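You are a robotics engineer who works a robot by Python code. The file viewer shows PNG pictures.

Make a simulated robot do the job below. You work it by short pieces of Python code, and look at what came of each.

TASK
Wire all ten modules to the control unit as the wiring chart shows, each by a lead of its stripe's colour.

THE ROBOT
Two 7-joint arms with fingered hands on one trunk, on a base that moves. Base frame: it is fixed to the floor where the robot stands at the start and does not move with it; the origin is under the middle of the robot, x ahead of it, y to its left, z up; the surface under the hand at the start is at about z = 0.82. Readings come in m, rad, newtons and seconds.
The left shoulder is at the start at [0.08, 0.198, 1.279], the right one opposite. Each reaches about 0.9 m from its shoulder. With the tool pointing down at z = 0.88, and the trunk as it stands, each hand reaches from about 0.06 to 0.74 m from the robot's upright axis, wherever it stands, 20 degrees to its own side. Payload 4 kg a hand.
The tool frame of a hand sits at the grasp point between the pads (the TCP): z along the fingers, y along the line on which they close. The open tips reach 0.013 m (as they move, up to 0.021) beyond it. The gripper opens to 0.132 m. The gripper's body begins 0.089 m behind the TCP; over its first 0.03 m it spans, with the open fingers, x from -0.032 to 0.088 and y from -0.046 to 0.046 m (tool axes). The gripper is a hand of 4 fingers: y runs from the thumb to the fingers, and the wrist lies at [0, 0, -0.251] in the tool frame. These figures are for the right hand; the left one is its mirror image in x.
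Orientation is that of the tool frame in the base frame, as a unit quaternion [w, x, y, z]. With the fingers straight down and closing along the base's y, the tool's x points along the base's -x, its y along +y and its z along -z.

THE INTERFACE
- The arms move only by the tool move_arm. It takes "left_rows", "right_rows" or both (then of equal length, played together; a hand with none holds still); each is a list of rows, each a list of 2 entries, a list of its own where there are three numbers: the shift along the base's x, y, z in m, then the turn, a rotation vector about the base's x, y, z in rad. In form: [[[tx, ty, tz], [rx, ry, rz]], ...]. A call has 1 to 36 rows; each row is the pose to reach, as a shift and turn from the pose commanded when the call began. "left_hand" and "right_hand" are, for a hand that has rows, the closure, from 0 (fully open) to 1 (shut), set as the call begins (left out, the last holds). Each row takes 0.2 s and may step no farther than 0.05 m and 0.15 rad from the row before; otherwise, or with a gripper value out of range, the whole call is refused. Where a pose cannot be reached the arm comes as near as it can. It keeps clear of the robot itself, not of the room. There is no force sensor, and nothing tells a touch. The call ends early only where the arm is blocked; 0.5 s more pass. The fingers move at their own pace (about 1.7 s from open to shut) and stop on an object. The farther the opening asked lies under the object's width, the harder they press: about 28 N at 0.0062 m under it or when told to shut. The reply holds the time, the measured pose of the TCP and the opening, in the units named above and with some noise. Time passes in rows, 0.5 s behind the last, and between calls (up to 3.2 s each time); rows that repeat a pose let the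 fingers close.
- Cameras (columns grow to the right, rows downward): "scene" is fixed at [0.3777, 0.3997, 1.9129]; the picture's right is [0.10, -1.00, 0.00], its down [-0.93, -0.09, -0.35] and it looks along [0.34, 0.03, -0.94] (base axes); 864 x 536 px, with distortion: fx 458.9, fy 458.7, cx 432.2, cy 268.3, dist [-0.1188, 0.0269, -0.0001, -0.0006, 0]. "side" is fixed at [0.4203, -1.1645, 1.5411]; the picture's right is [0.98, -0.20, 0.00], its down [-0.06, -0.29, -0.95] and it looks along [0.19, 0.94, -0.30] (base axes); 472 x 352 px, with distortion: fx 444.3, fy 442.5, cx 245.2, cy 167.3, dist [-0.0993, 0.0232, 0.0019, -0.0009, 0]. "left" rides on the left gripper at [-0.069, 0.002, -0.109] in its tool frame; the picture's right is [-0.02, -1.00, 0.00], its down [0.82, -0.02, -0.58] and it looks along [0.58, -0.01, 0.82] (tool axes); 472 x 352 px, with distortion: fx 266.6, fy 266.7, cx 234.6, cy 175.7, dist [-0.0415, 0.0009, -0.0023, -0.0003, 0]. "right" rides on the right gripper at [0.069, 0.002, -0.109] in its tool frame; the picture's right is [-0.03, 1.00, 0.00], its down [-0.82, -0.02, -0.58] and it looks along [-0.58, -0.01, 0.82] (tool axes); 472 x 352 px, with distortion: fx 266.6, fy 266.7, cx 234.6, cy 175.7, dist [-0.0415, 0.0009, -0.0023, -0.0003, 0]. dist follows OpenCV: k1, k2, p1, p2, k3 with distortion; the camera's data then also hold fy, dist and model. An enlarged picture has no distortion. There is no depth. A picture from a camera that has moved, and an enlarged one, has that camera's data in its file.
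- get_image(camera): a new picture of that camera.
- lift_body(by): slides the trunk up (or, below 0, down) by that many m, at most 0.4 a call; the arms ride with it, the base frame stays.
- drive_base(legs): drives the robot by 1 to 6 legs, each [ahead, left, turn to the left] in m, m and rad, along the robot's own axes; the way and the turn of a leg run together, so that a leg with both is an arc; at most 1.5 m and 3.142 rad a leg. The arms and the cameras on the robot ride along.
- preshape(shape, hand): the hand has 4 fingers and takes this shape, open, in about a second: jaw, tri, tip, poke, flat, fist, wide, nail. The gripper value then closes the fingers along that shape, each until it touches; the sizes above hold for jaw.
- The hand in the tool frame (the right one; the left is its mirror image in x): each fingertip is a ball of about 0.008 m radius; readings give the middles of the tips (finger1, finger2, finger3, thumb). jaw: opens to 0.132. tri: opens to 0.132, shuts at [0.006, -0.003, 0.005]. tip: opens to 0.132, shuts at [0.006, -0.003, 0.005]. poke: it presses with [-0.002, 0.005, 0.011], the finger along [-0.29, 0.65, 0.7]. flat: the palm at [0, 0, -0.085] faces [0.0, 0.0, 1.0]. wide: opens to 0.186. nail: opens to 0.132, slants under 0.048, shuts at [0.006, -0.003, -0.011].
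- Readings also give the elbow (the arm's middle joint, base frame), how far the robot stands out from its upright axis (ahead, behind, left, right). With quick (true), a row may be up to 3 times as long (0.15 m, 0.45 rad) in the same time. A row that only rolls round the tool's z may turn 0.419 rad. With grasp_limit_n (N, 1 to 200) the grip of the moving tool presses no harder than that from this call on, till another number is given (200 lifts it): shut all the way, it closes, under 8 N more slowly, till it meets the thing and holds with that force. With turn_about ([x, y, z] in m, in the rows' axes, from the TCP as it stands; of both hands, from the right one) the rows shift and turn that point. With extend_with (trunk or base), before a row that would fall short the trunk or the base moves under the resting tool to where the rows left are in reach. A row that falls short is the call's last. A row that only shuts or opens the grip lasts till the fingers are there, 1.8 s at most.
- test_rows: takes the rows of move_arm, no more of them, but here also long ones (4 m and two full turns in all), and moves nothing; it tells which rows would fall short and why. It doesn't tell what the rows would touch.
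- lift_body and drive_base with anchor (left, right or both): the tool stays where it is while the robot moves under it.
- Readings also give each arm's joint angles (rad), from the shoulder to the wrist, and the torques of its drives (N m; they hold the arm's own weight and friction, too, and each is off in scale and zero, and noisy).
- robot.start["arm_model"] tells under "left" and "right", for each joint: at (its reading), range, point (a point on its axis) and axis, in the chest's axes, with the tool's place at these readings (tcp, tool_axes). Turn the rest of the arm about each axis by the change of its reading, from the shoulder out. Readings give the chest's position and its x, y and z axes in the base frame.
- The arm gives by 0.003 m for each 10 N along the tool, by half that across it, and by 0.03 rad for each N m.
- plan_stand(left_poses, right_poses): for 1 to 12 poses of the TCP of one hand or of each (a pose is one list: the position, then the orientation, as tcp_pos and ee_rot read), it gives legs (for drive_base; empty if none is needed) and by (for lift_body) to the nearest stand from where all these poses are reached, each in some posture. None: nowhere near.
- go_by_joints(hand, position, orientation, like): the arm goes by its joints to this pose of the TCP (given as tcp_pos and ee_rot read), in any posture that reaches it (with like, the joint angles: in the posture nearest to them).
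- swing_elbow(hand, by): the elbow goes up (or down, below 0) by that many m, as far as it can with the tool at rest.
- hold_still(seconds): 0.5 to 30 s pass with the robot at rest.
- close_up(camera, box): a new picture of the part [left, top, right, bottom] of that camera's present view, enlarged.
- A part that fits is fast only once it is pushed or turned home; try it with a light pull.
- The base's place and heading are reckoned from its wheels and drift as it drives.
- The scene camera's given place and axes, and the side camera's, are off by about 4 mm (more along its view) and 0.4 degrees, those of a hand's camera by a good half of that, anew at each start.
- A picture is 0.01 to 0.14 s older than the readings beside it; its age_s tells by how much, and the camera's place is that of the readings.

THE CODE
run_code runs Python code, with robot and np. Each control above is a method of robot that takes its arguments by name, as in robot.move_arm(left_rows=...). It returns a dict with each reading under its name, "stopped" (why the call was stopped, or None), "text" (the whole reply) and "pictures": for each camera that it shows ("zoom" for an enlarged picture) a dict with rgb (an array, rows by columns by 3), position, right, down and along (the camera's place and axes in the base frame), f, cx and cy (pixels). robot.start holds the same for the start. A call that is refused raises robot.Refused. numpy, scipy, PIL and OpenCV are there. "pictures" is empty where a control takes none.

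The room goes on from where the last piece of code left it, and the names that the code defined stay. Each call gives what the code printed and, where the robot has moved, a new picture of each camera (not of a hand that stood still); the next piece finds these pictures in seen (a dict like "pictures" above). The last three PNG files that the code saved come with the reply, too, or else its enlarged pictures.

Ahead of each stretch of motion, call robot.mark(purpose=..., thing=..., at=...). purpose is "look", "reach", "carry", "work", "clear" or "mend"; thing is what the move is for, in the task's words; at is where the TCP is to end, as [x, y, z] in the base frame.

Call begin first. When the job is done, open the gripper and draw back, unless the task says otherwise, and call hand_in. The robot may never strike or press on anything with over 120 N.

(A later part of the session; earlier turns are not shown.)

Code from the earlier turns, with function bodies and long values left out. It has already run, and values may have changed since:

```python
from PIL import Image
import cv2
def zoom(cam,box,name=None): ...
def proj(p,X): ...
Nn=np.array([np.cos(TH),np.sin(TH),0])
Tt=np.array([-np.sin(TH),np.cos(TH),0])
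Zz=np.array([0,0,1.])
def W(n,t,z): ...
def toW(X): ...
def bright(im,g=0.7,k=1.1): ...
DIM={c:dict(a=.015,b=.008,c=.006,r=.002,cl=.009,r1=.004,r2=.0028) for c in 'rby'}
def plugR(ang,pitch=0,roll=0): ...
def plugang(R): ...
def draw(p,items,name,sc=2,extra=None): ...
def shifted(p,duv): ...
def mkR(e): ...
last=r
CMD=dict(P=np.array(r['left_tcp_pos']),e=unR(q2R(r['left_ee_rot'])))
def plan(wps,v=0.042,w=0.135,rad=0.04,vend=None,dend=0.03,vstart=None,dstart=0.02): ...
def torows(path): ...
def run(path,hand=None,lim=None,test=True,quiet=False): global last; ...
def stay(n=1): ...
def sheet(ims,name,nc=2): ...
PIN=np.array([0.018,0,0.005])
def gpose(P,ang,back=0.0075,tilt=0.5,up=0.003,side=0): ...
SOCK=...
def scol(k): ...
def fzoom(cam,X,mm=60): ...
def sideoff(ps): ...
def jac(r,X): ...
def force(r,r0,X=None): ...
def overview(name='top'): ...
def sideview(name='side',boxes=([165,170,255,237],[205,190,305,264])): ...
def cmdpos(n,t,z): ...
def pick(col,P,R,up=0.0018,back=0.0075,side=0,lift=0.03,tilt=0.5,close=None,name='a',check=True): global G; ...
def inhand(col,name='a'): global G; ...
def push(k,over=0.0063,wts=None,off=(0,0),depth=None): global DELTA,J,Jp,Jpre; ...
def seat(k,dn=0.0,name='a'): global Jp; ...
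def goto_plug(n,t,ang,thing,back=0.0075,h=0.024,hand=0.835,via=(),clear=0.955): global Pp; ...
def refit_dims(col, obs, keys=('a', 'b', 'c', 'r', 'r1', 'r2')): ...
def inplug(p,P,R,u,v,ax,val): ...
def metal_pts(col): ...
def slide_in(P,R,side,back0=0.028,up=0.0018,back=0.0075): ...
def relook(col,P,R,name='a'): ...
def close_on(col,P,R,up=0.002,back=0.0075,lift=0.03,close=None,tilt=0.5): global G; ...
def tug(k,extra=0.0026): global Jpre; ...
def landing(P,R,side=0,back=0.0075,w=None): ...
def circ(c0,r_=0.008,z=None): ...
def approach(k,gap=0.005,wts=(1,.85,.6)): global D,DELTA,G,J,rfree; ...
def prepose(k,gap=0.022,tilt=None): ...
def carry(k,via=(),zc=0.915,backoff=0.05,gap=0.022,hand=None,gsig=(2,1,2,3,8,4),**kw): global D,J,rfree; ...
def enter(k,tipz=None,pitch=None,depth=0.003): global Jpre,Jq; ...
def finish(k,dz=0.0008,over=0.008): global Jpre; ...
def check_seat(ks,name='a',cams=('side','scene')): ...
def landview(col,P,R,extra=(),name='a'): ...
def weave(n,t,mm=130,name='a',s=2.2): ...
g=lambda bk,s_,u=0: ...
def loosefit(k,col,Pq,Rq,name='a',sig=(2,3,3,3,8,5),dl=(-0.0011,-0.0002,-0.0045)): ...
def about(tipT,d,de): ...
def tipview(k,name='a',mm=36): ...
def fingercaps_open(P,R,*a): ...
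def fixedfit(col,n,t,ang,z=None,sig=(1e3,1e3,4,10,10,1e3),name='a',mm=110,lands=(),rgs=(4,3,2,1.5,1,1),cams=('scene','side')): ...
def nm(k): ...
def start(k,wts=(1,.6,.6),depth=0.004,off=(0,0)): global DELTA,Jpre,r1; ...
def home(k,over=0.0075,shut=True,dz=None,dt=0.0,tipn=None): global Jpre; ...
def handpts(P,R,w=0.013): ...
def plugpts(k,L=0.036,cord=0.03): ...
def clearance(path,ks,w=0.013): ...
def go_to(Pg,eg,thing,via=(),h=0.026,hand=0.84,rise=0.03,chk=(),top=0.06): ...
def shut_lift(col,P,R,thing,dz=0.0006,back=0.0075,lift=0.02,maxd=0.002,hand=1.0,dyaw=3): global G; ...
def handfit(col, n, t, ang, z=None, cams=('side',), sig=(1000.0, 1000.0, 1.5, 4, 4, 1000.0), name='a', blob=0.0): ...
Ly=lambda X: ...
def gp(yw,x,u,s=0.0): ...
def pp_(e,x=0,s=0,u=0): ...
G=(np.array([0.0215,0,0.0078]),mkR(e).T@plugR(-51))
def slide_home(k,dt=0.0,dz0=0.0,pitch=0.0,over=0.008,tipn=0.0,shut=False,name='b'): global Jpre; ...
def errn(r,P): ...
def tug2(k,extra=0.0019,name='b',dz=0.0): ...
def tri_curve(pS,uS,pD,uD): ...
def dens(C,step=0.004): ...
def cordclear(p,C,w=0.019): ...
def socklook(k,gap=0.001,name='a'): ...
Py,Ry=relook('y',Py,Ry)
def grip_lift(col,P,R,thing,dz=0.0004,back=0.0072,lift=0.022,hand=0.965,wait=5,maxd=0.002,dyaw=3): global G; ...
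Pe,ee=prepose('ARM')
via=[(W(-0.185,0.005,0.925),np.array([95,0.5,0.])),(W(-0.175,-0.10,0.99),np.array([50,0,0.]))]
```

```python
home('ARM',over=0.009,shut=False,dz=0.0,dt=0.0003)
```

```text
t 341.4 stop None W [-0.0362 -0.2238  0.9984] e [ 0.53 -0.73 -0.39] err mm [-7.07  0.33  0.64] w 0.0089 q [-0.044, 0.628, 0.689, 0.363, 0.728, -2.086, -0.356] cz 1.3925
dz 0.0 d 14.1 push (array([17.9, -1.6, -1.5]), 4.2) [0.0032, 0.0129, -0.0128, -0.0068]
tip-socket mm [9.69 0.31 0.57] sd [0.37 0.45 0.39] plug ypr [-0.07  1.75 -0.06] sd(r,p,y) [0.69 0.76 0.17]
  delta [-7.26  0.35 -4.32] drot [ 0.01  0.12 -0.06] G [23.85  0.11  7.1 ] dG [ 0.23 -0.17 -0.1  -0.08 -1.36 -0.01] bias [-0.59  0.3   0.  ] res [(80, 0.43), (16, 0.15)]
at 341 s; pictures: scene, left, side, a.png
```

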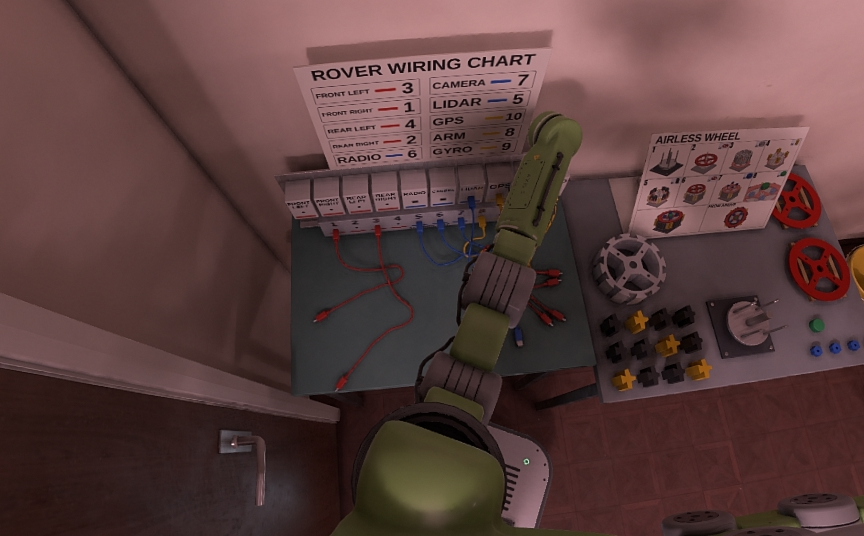

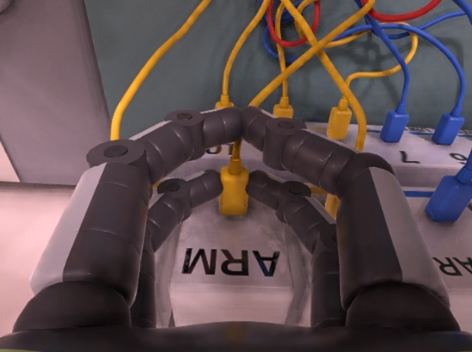

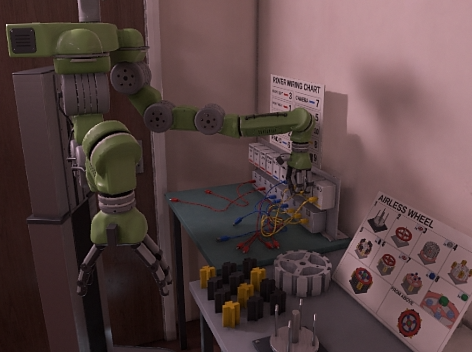

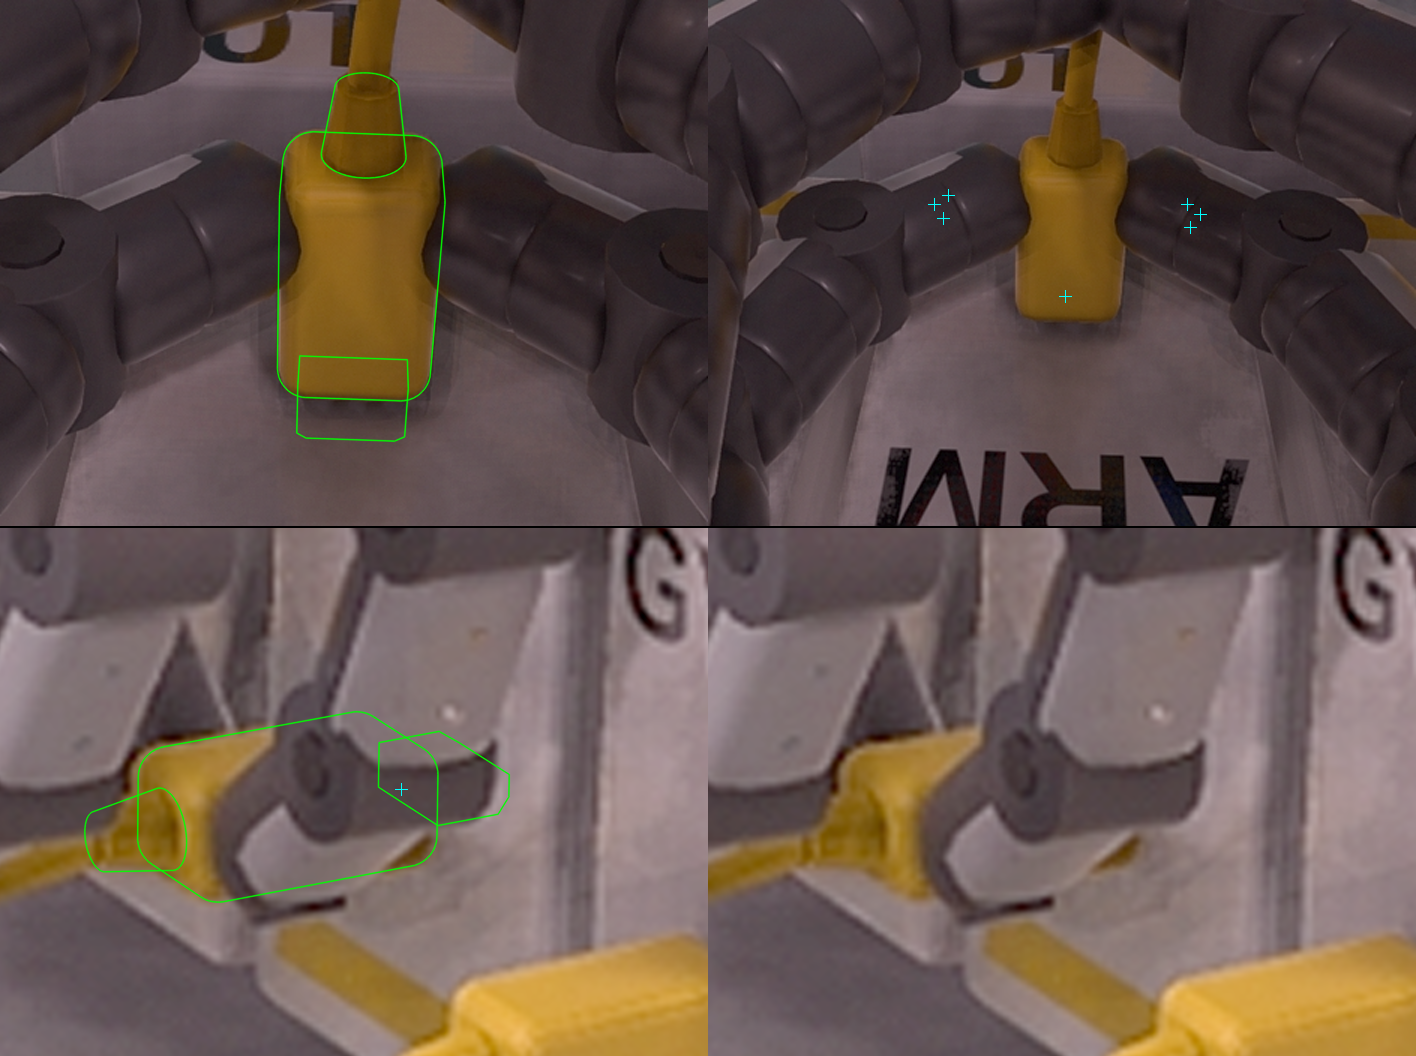

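```python
tug2('ARM',extra=0.003);check_seat(['GYRO',8,9,10],'a',cams=('side',));sideview('side',boxes=([235,160,330,231],[205,190,305,264]))
```

```text
t 342.5 stop None W [-0.038  -0.2227  0.9972] e [ 0.64 -0.4  -0.53] err mm [ 0.98  1.5  -0.56] w 0.0089 q [-0.049, 0.579, 0.744, 0.38, 0.737, -2.107, -0.337] cz 1.3932
pull 7.5 6.6 9.9 (array([ 0.8, -0.2,  0.7]), 3.3)
GYRO front gap mm 0.73 t,z [-0.4 -0.9] [ 0.4  3.8 -0.1] 0.19 65 0.27
8 front gap mm 0.05 t,z [-0.1 -0.2] [0.7 0.4 0. ] 0.12 64 0.26
9 front gap mm 0.23 t,z [-0.1 -0.1] [0.4 1.2 0. ] 0.15 63 0.27
10 front gap mm -0.19 t,z [0.1 0.3] [-0.1 -0.5 -0.3] 0.1 65 0.27
at 343 s; pictures: scene, right, side, b.png, a.png, side.png
```

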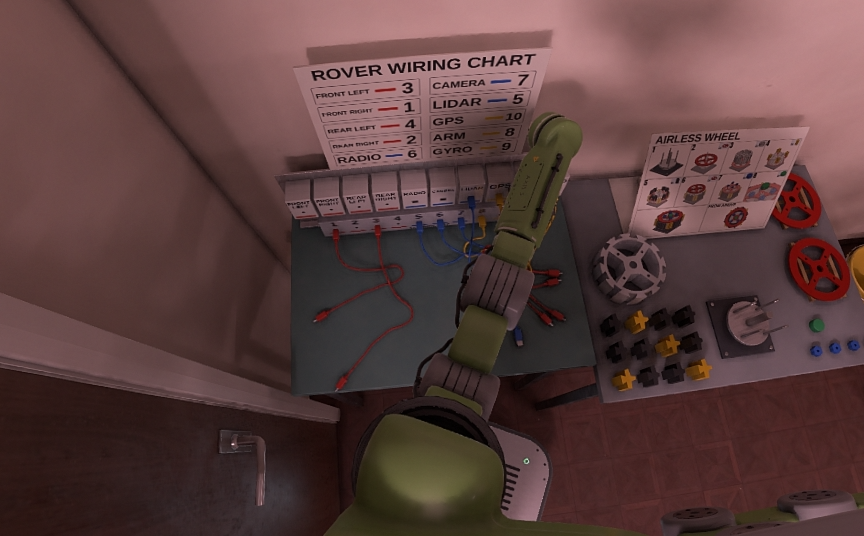

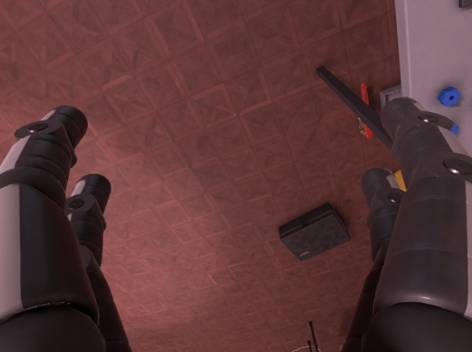

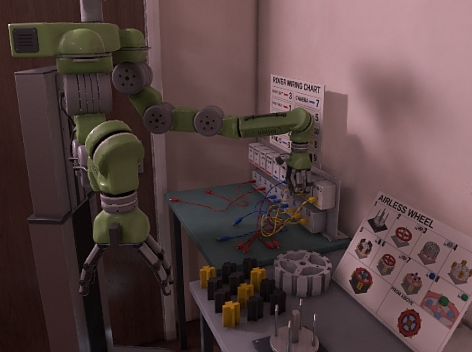

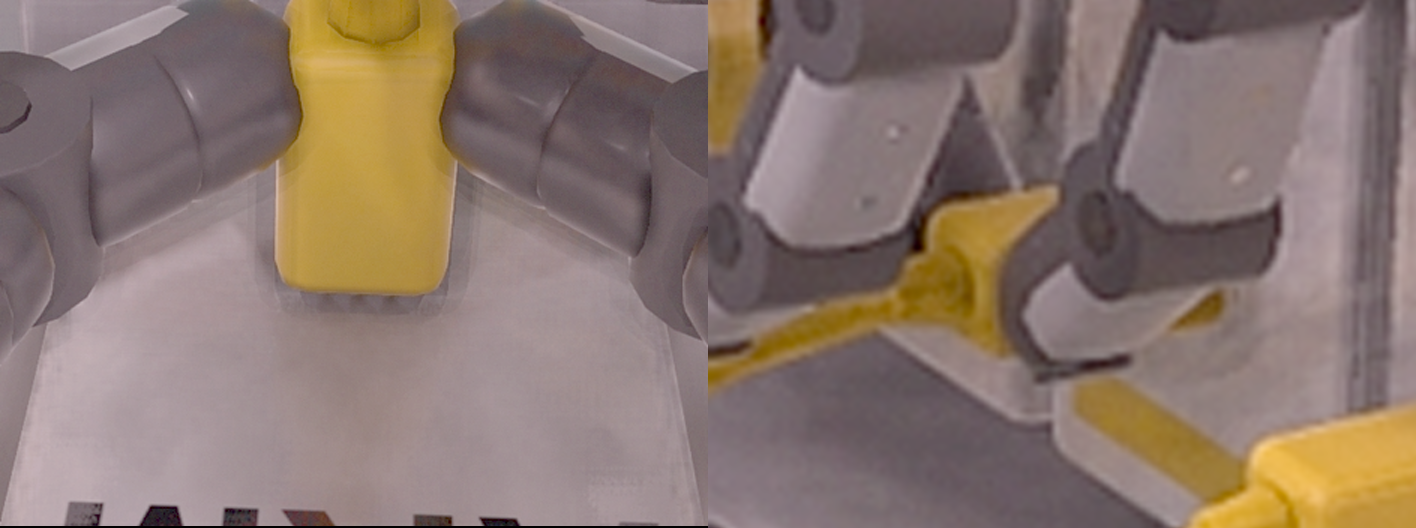

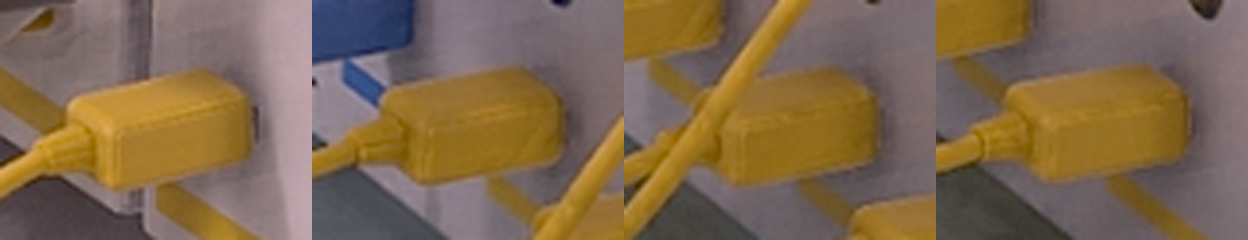

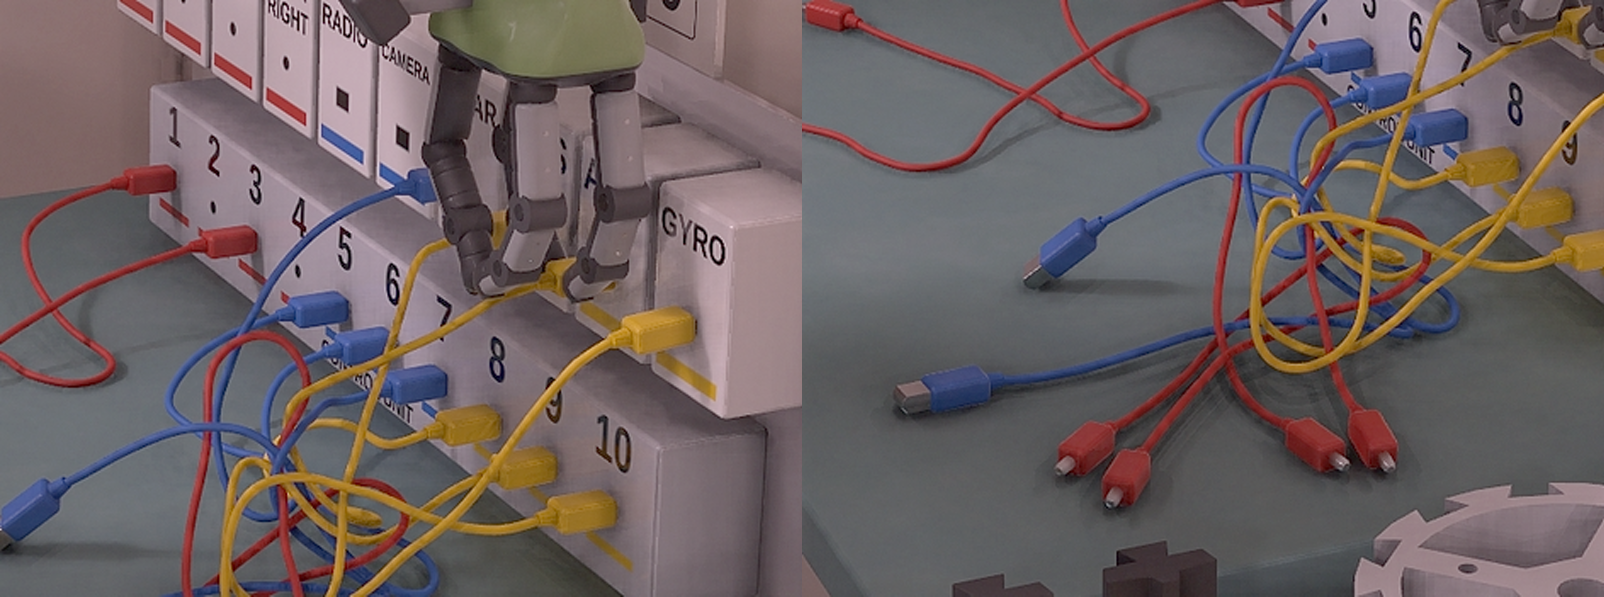

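```python
eG=np.array([0,2.,0]);PG=cmdpos(-0.0270,-0.288,0.9858)-mkR(eG)@PIN
c=toW(CMD['P']);e0=CMD['e'].copy()
p1=np.r_[stay(2),plan([(CMD['P']+0.014*Zz-0.002*Nn,e0),(CMD['P']+0.028*Zz-0.012*Tt-0.006*Nn,eG),(PG+0.032*Zz+0.008*Tt,eG),(PG+0.014*Zz,eG),(PG,eG)],v=0.02,rad=0.012,vstart=0.01,dstart=0.012,vend=0.006,dend=0.012)]
print(len(p1),clearance(p1[5:],['ARM'],0.0185),clearance(p1,['GYRO'],0.0185))
robot.mark(purpose='clear',thing='the yellow plug in module ARM',at=(CMD['P']+0.028*Zz).tolist())
robot.mark(purpose='mend',thing='yellow plug that stands proud in module GYRO',at=PG.tolist())
rfree=run(p1,hand=0.84);tipview('GYRO','a',mm=70);check_seat(['ARM'],'b',cams=('side',))
```

```text
12 {'ARM': (np.float64(14.1), 6)} {'GYRO': (np.float64(1.1), 11)}
t 345.8 stop None W [-0.0454 -0.2879  0.9917] e [-0.15  1.97  0.15] err mm [-0.57  0.54 -2.02] w 0.0209 q [-0.162, 0.731, 0.578, 0.337, 0.627, -1.974, -0.314] cz 1.3927
ARM front gap mm -0.17 t,z [-0.  -0.1] [-0.2 -0.4 -0. ] 0.24 21 0.48
at 346 s; pictures: scene, left, side, a.png, b.png
```

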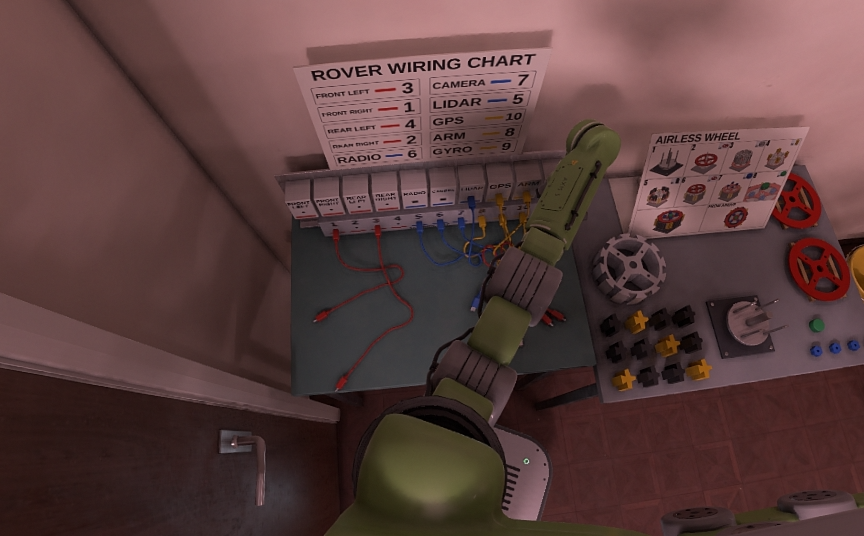

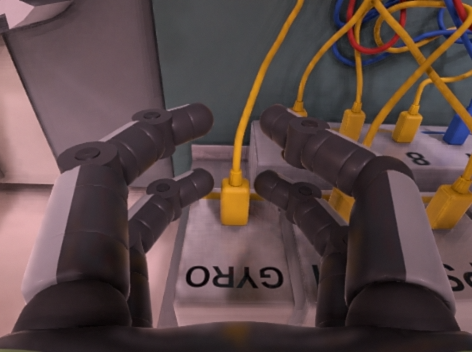

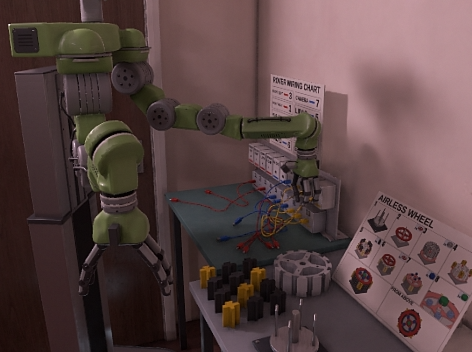

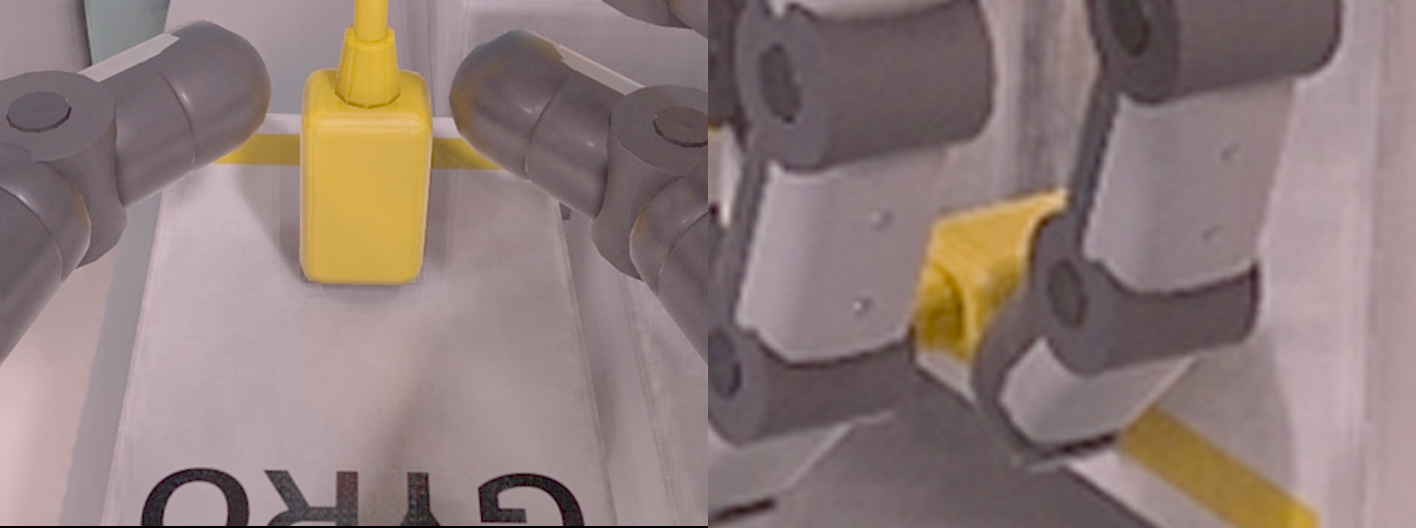

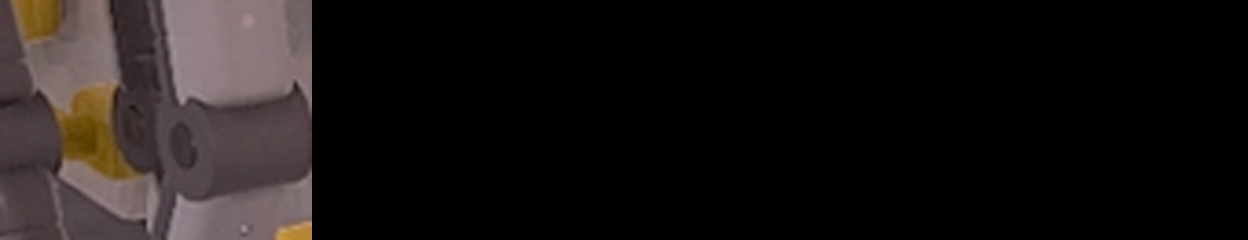

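```python
robot.mark(purpose='mend',thing='press the yellow plug fully home in module GYRO',at=(PG+0.001*Nn).tolist())
A=PG+0.0005*Tt
rows=[np.r_[A+0.0006*u*Zz,eG] for u in (0.5,1,1)]+[np.r_[A+(0.0006+0.0018*min(1,1.5*u))*Zz+0.0092*u*Nn,eG+[0,0.5*u,0]] for u in (1/3,2/3,1)]
r=run(np.array(rows),hand=1.0);print(force(r,rfree),r['left_fingertips'])
def flushview(k,name='a'):
    col=scol(k);P=W(*(SOCK[k]-[DIM[col]['a'],0,0]));ps=fzoom('side',P);ps=shifted(ps,sideoff(ps));q=dict(ps);q['rgb']=bright(ps['rgb'],.7);u=proj(ps,P)[0]*6;y0=max(0,int(u[1]-264));x0=max(0,int(u[0]-354))
    sheet([draw(q,[],None,6)[y0:y0+528,x0:x0+708],draw(q,[(col,P,plugR(0))],None,6)[y0:y0+528,x0:x0+708]],name)
tipview('GYRO','a',mm=50);flushview('GYRO','b')
```

```text
t 348.2 stop None W [-0.0443 -0.2876  0.9937] e [-0.38  2.2   0.14] err mm [-8.69  0.34 -2.42] w 0.0026 q [-0.157, 0.766, 0.539, 0.326, 0.616, -1.955, -0.332] cz 1.393
(array([15.5,  0.3, -0.1]), 3.8) [[-0.0177, 0.0057, 0.0036], [0.0175, 0.012, 0.0054], [0.0178, -0.0129, 0.0035], [-0.018, -0.0031, 0.0044]]
at 348 s; pictures: scene, left, side, a.png, b.png
```

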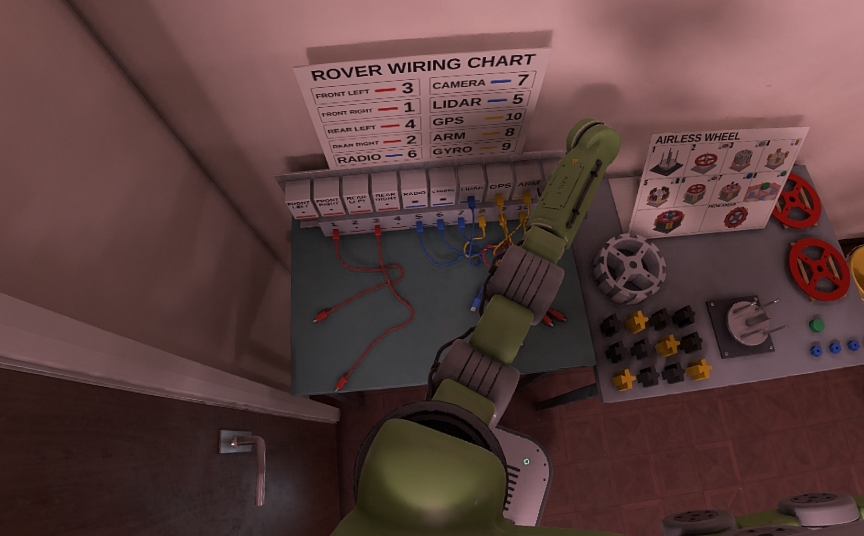

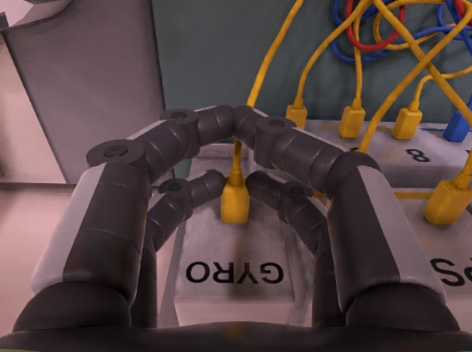

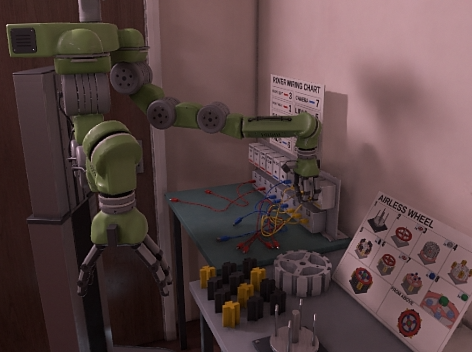

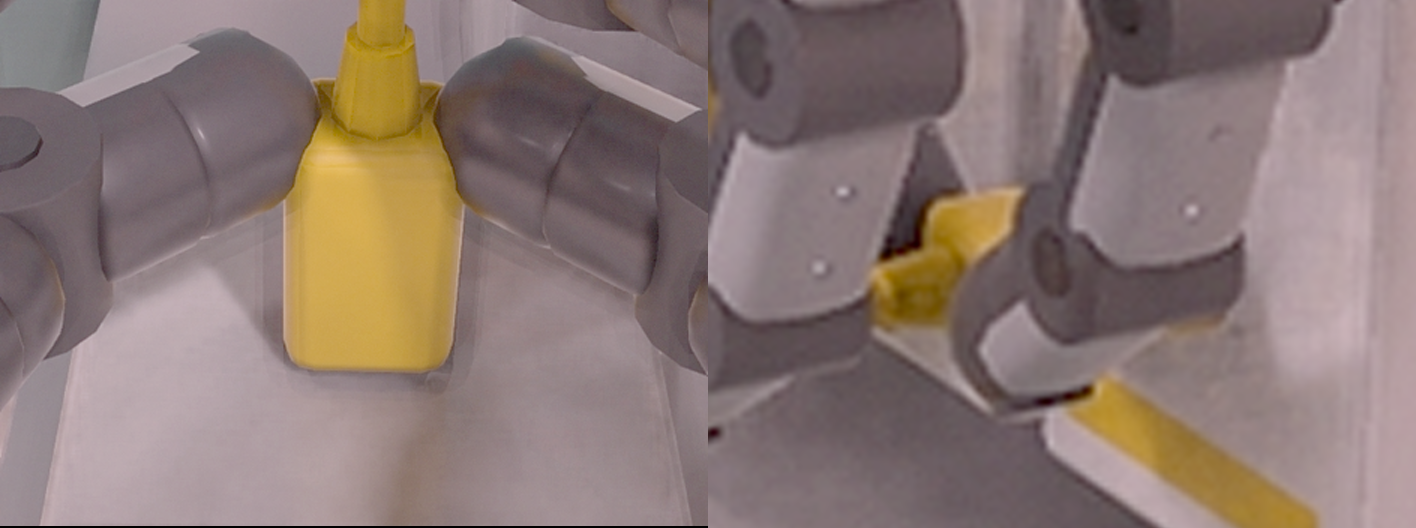

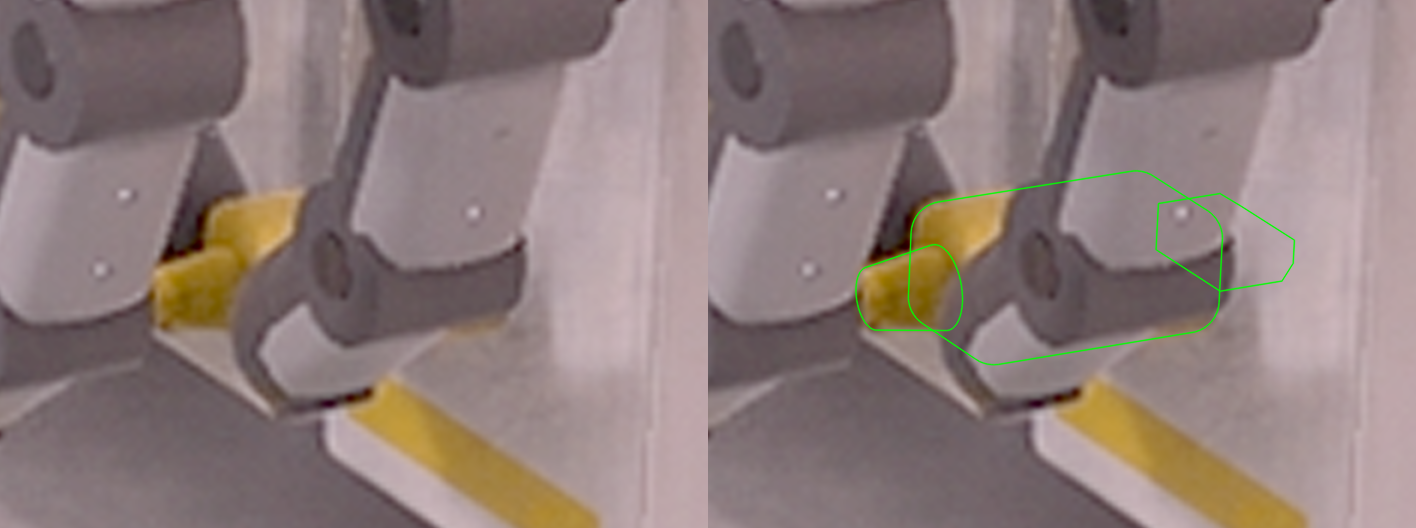

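```python
tug2('GYRO',extra=0.0028);overview();sideview('side',boxes=([205,190,280,246],[215,205,290,261]))
```

```text
t 349.6 stop None W [-0.0458 -0.2875  0.995 ] e [0.07 2.21 0.24] err mm [-0.29  0.42 -1.12] w 0.0026 q [-0.164, 0.724, 0.593, 0.335, 0.628, -1.981, -0.304] cz 1.3927
pull 6.5 8.2 9.8 (array([-3.5,  2. ,  2.2]), 1.8)
at 350 s; pictures: scene, right, side, b.png, top.png, side.png
```

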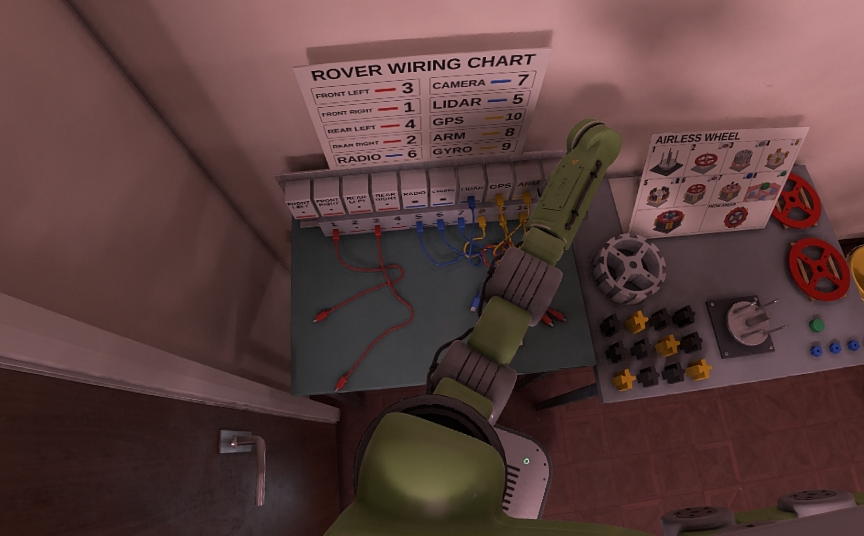

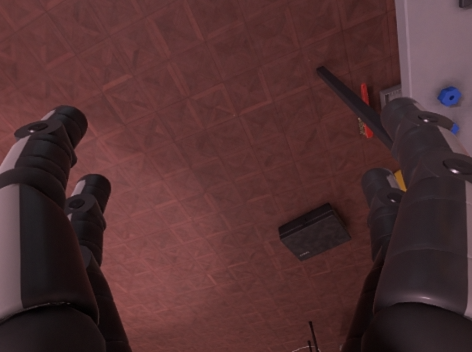

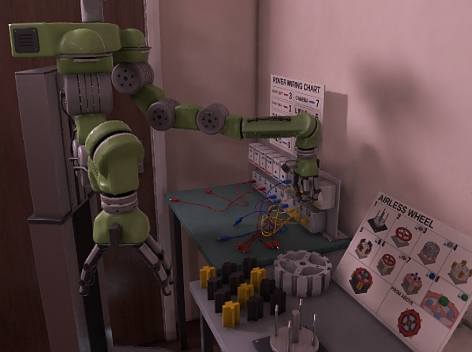

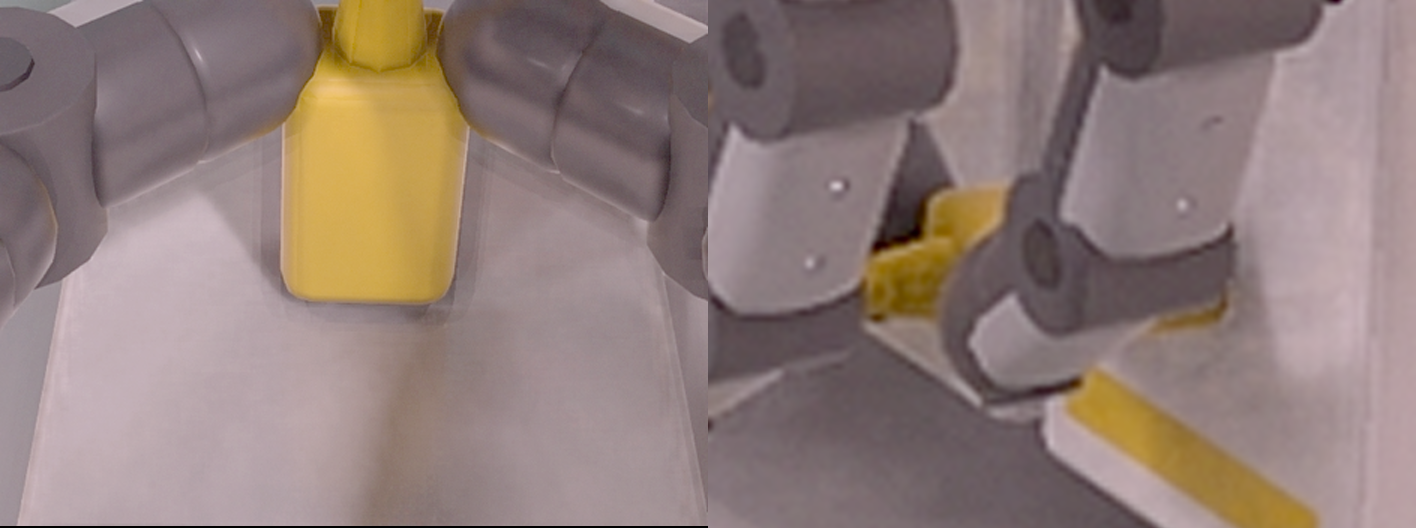

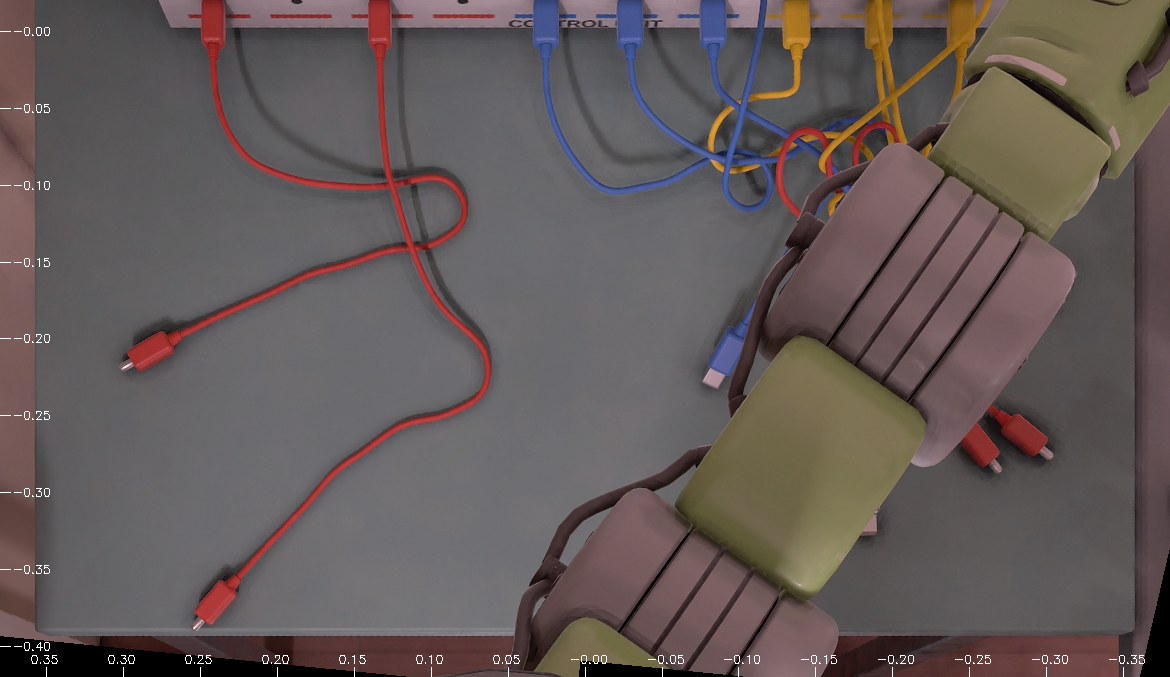

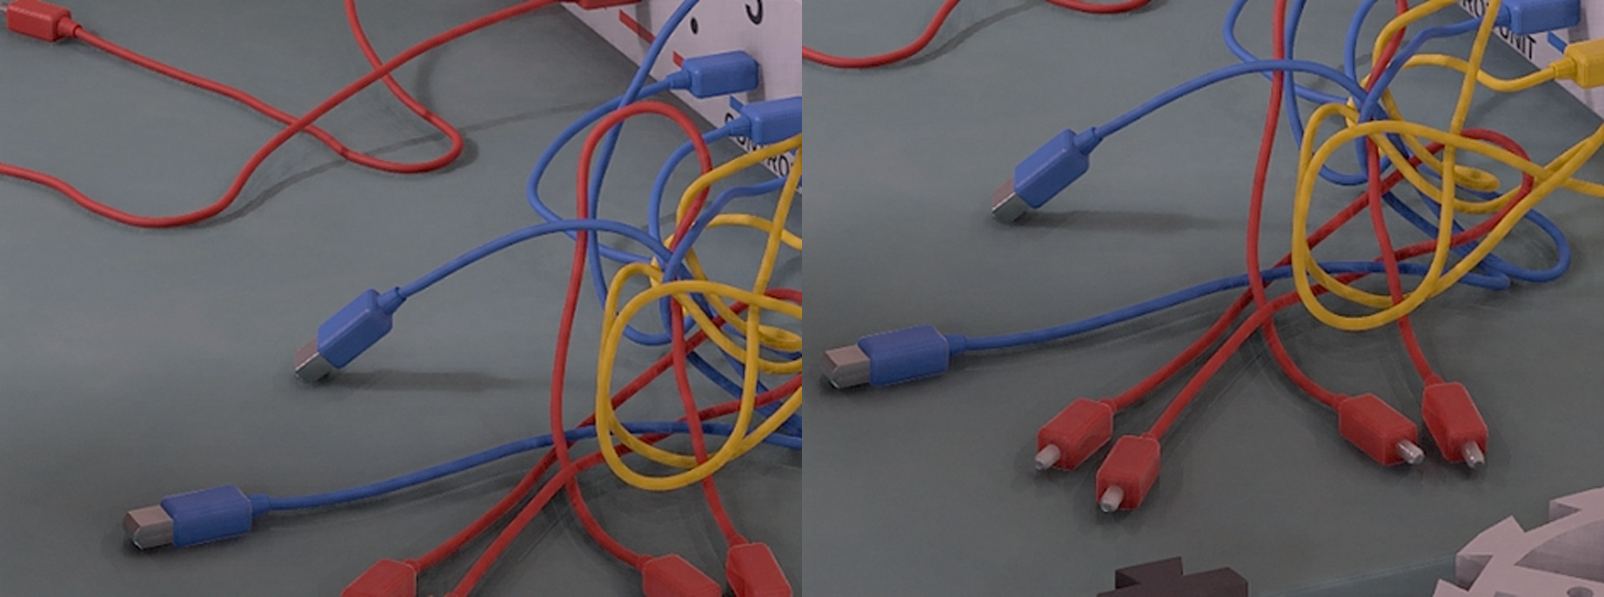

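```python
a=zoom('left',[300,0,472,128]);Image.fromarray(cv2.resize(bright(a['rgb'],.7),None,fx=2,fy=2,interpolation=cv2.INTER_CUBIC)).save('a.png')
X=W(-0.125,-0.15,0.875);b=fzoom('side',X,150);Image.fromarray(cv2.resize(bright(b['rgb'],.6),None,fx=2.6,fy=2.6,interpolation=cv2.INTER_CUBIC)).save('b.png')
b=fzoom('scene',W(-0.11,-0.12,0.875),110);Image.fromarray(cv2.resize(bright(b['rgb'],.6),None,fx=1.5,fy=1.5,interpolation=cv2.INTER_CUBIC)).save('c.png')
```

```text
at 350 s; pictures: a.png, b.png, c.png
```

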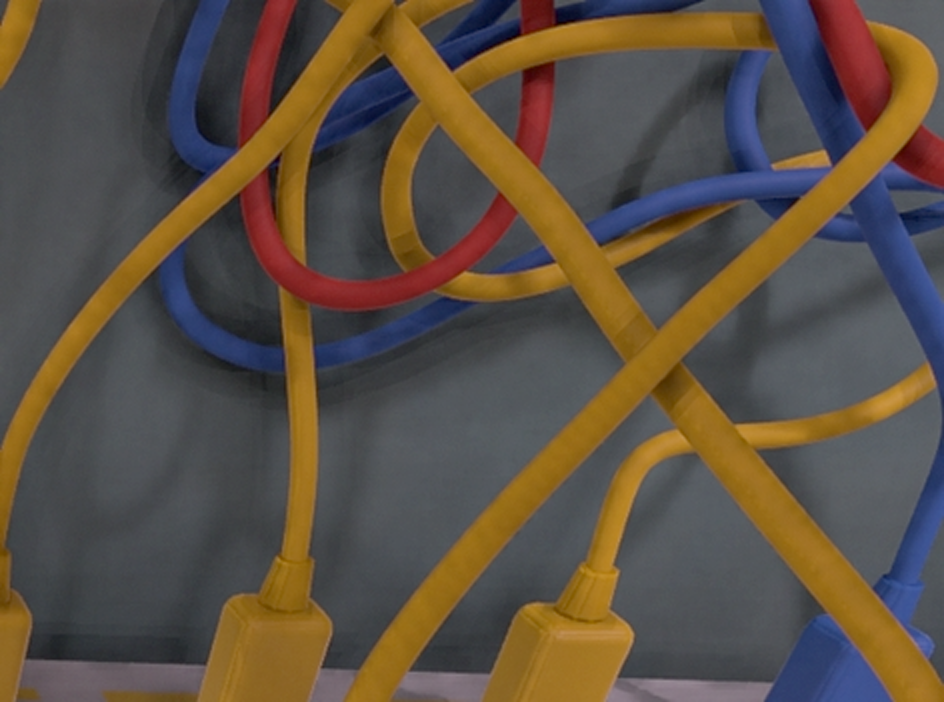

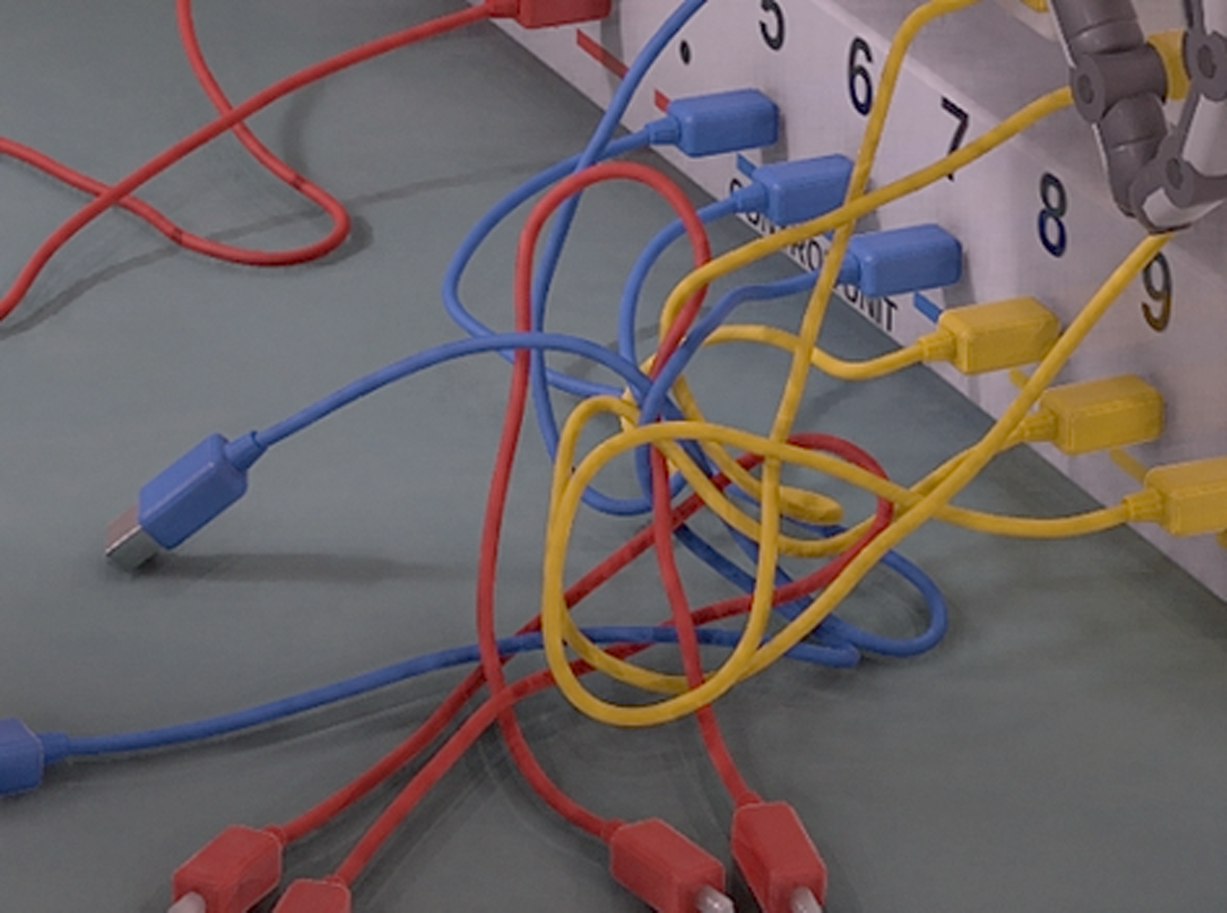

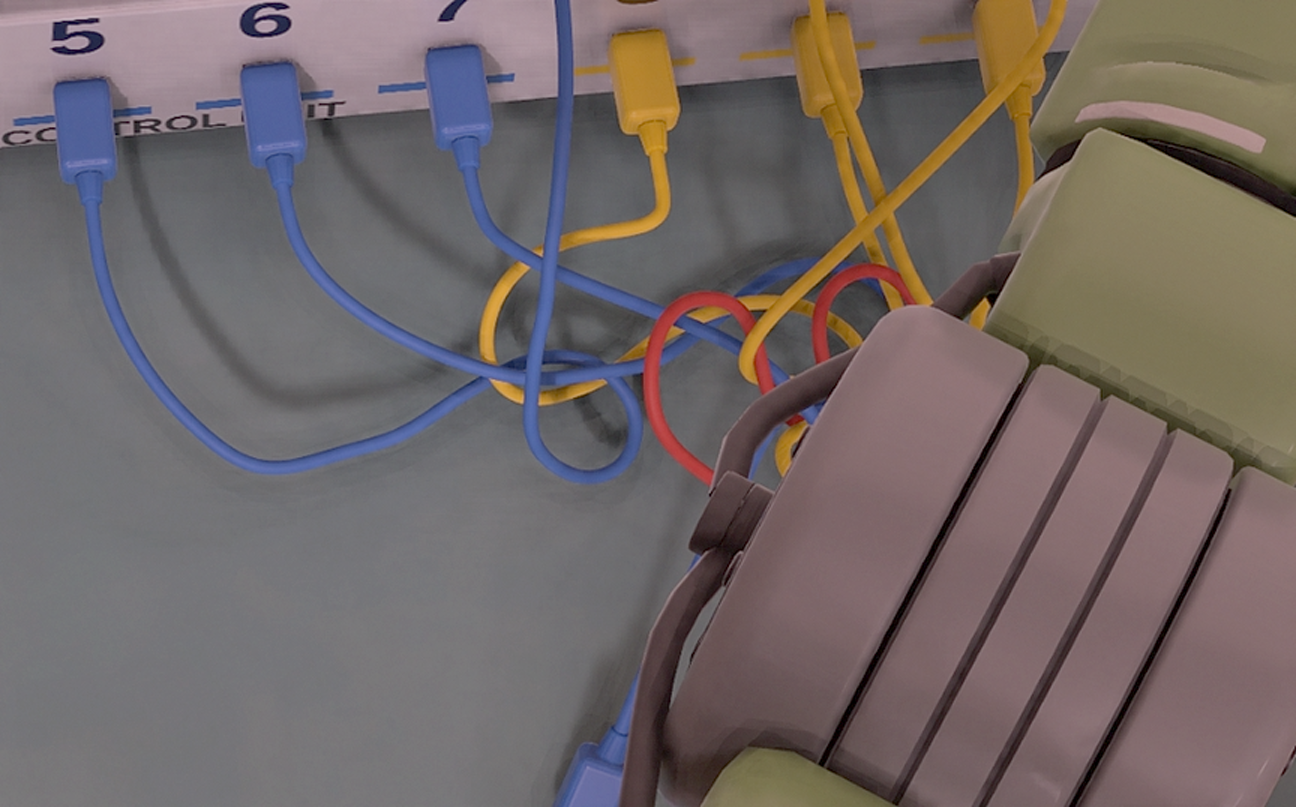

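```python
print({k:(np.round(v,3).tolist() if not isinstance(v,str) else '') for k,v in last.items() if k not in('pictures','text','stopped') and ('chest' in k or 'elbow' in k or 'stand' in k)})
ch=np.array(last['chest_pos']) if 'chest_pos' in last else None;print([k for k in last])
def tpath(wps):
    rows=np.array([np.r_[W(*p),e] for p,e in wps],float);t=robot.test_rows(left_rows=torows(rows))['text'];return t.split('left fingertips')[0].strip()
for z in (1.1,1.2,1.3):
  for n in (-0.2,-0.28):
    print(z,n,tpath([((-0.15,-0.28,1.03),(-40,0,0)),((-0.3,-0.3,1.0),(-120,0,0)),((n-0.05,-0.3,z),(-90,0,0)),((n,-0.15,z),(-45,0,0)),((n,0,z),(0,0,0)),((n,0.15,z),(0,0,0))])[:420])
```

```text
{'left_elbow': [0.603, 0.29, 1.26], 'right_elbow': [0.282, -0.153, 1.25], 'stands out': [0.726, 0.275, 0.275, 0.679], 'chest position': [0.218, 0.23, 1.393], 'chest axes': [[0.968, -0.251, -0.003], [0.251, 0.968, 0.002], [0.003, -0.002, 1.0]]}
['stopped', 'text', 'time', 'left_tcp_pos', 'left_ee_rot', 'left_width', 'left_shape', 'left_fingertips', 'left_joint angles', 'left_joint torques', 'left_elbow', 'right_tcp_pos', 'right_ee_rot', 'right_width', 'right_shape', 'right_fingertips', 'right_joint angles', 'right_joint torques', 'right_elbow', "left joints allow a turn about the tool's z of", 'trunk travel left (down, up)', 'robot x, y, heading', 'stands out', 'chest position', 'chest axes', 'pictures']
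1.1 -0.2 left hand would fall short: row 4, 5, 6 (row 4: joint 3, 6 at its end (1 is at the shoulder); short by 0.07 m and 0.349 rad; no clear posture reaches the last pose from here; it does with the base -0.1 m ahead and 0.0 to the left; it does with the tool turned by [0.209, -0.14, 0.0] rad about the base axes; with extend_with the robot looks for a place from which the rows are in reach)
1.1 -0.28 left hand would fall short: row 3, 4, 5, 6 (row 3: joint 3, 6 at its end (1 is at the shoulder); short by 0.006 m and 0.035 rad; no clear posture reaches the last pose from here; it does with the base -0.2 m ahead and 0.0 to the left; it does with the tool turned by [0.436, -0.297, 0.0] rad about the base axes; with extend_with the robot looks for a place from which the rows are in reach)
1.2 -0.2 left hand would fall short: row 3, 4, 5, 6 (row 3: joint 3, 6 at its end (1 is at the shoulder); short by 0.073 m and 0.175 rad; no clear posture reaches the last pose from here; it does with the base -0.2 m ahead and 0.0 to the left; it does with the tool turned by [0.105, -0.506, 0.0] rad about the base axes; with extend_with the robot looks for a place from which the rows are in reach)
1.2 -0.28 left hand would fall short: row 3, 4, 5, 6 (row 3: joint 3, 6 at its end (1 is at the shoulder); short by 0.102 m and 0.262 rad; no clear posture reaches the last pose from here; it does with the base -0.3 m ahead and 0.0 to the left; it does with the tool turned by [0.105, -0.506, 0.0] rad about the base axes; with extend_with the robot looks for a place from which the rows are in reach)
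1.3 -0.2 left hand would fall short: row 3, 4, 5, 6 (row 3: joint 3, 6 at its end (1 is at the shoulder); short by 0.183 m and 0.314 rad; no clear posture reaches the last pose from here; with extend_with the robot looks for a place from which the rows are in reach)
1.3 -0.28 left hand would fall short: row 3, 4, 5, 6 (row 3: joint 3, 6 at its end (1 is at the shoulder); short by 0.199 m and 0.349 rad; no clear posture reaches the last pose from here; with extend_with the robot looks for a place from which the rows are in reach)
at 350 s; pictures: scene, side
```

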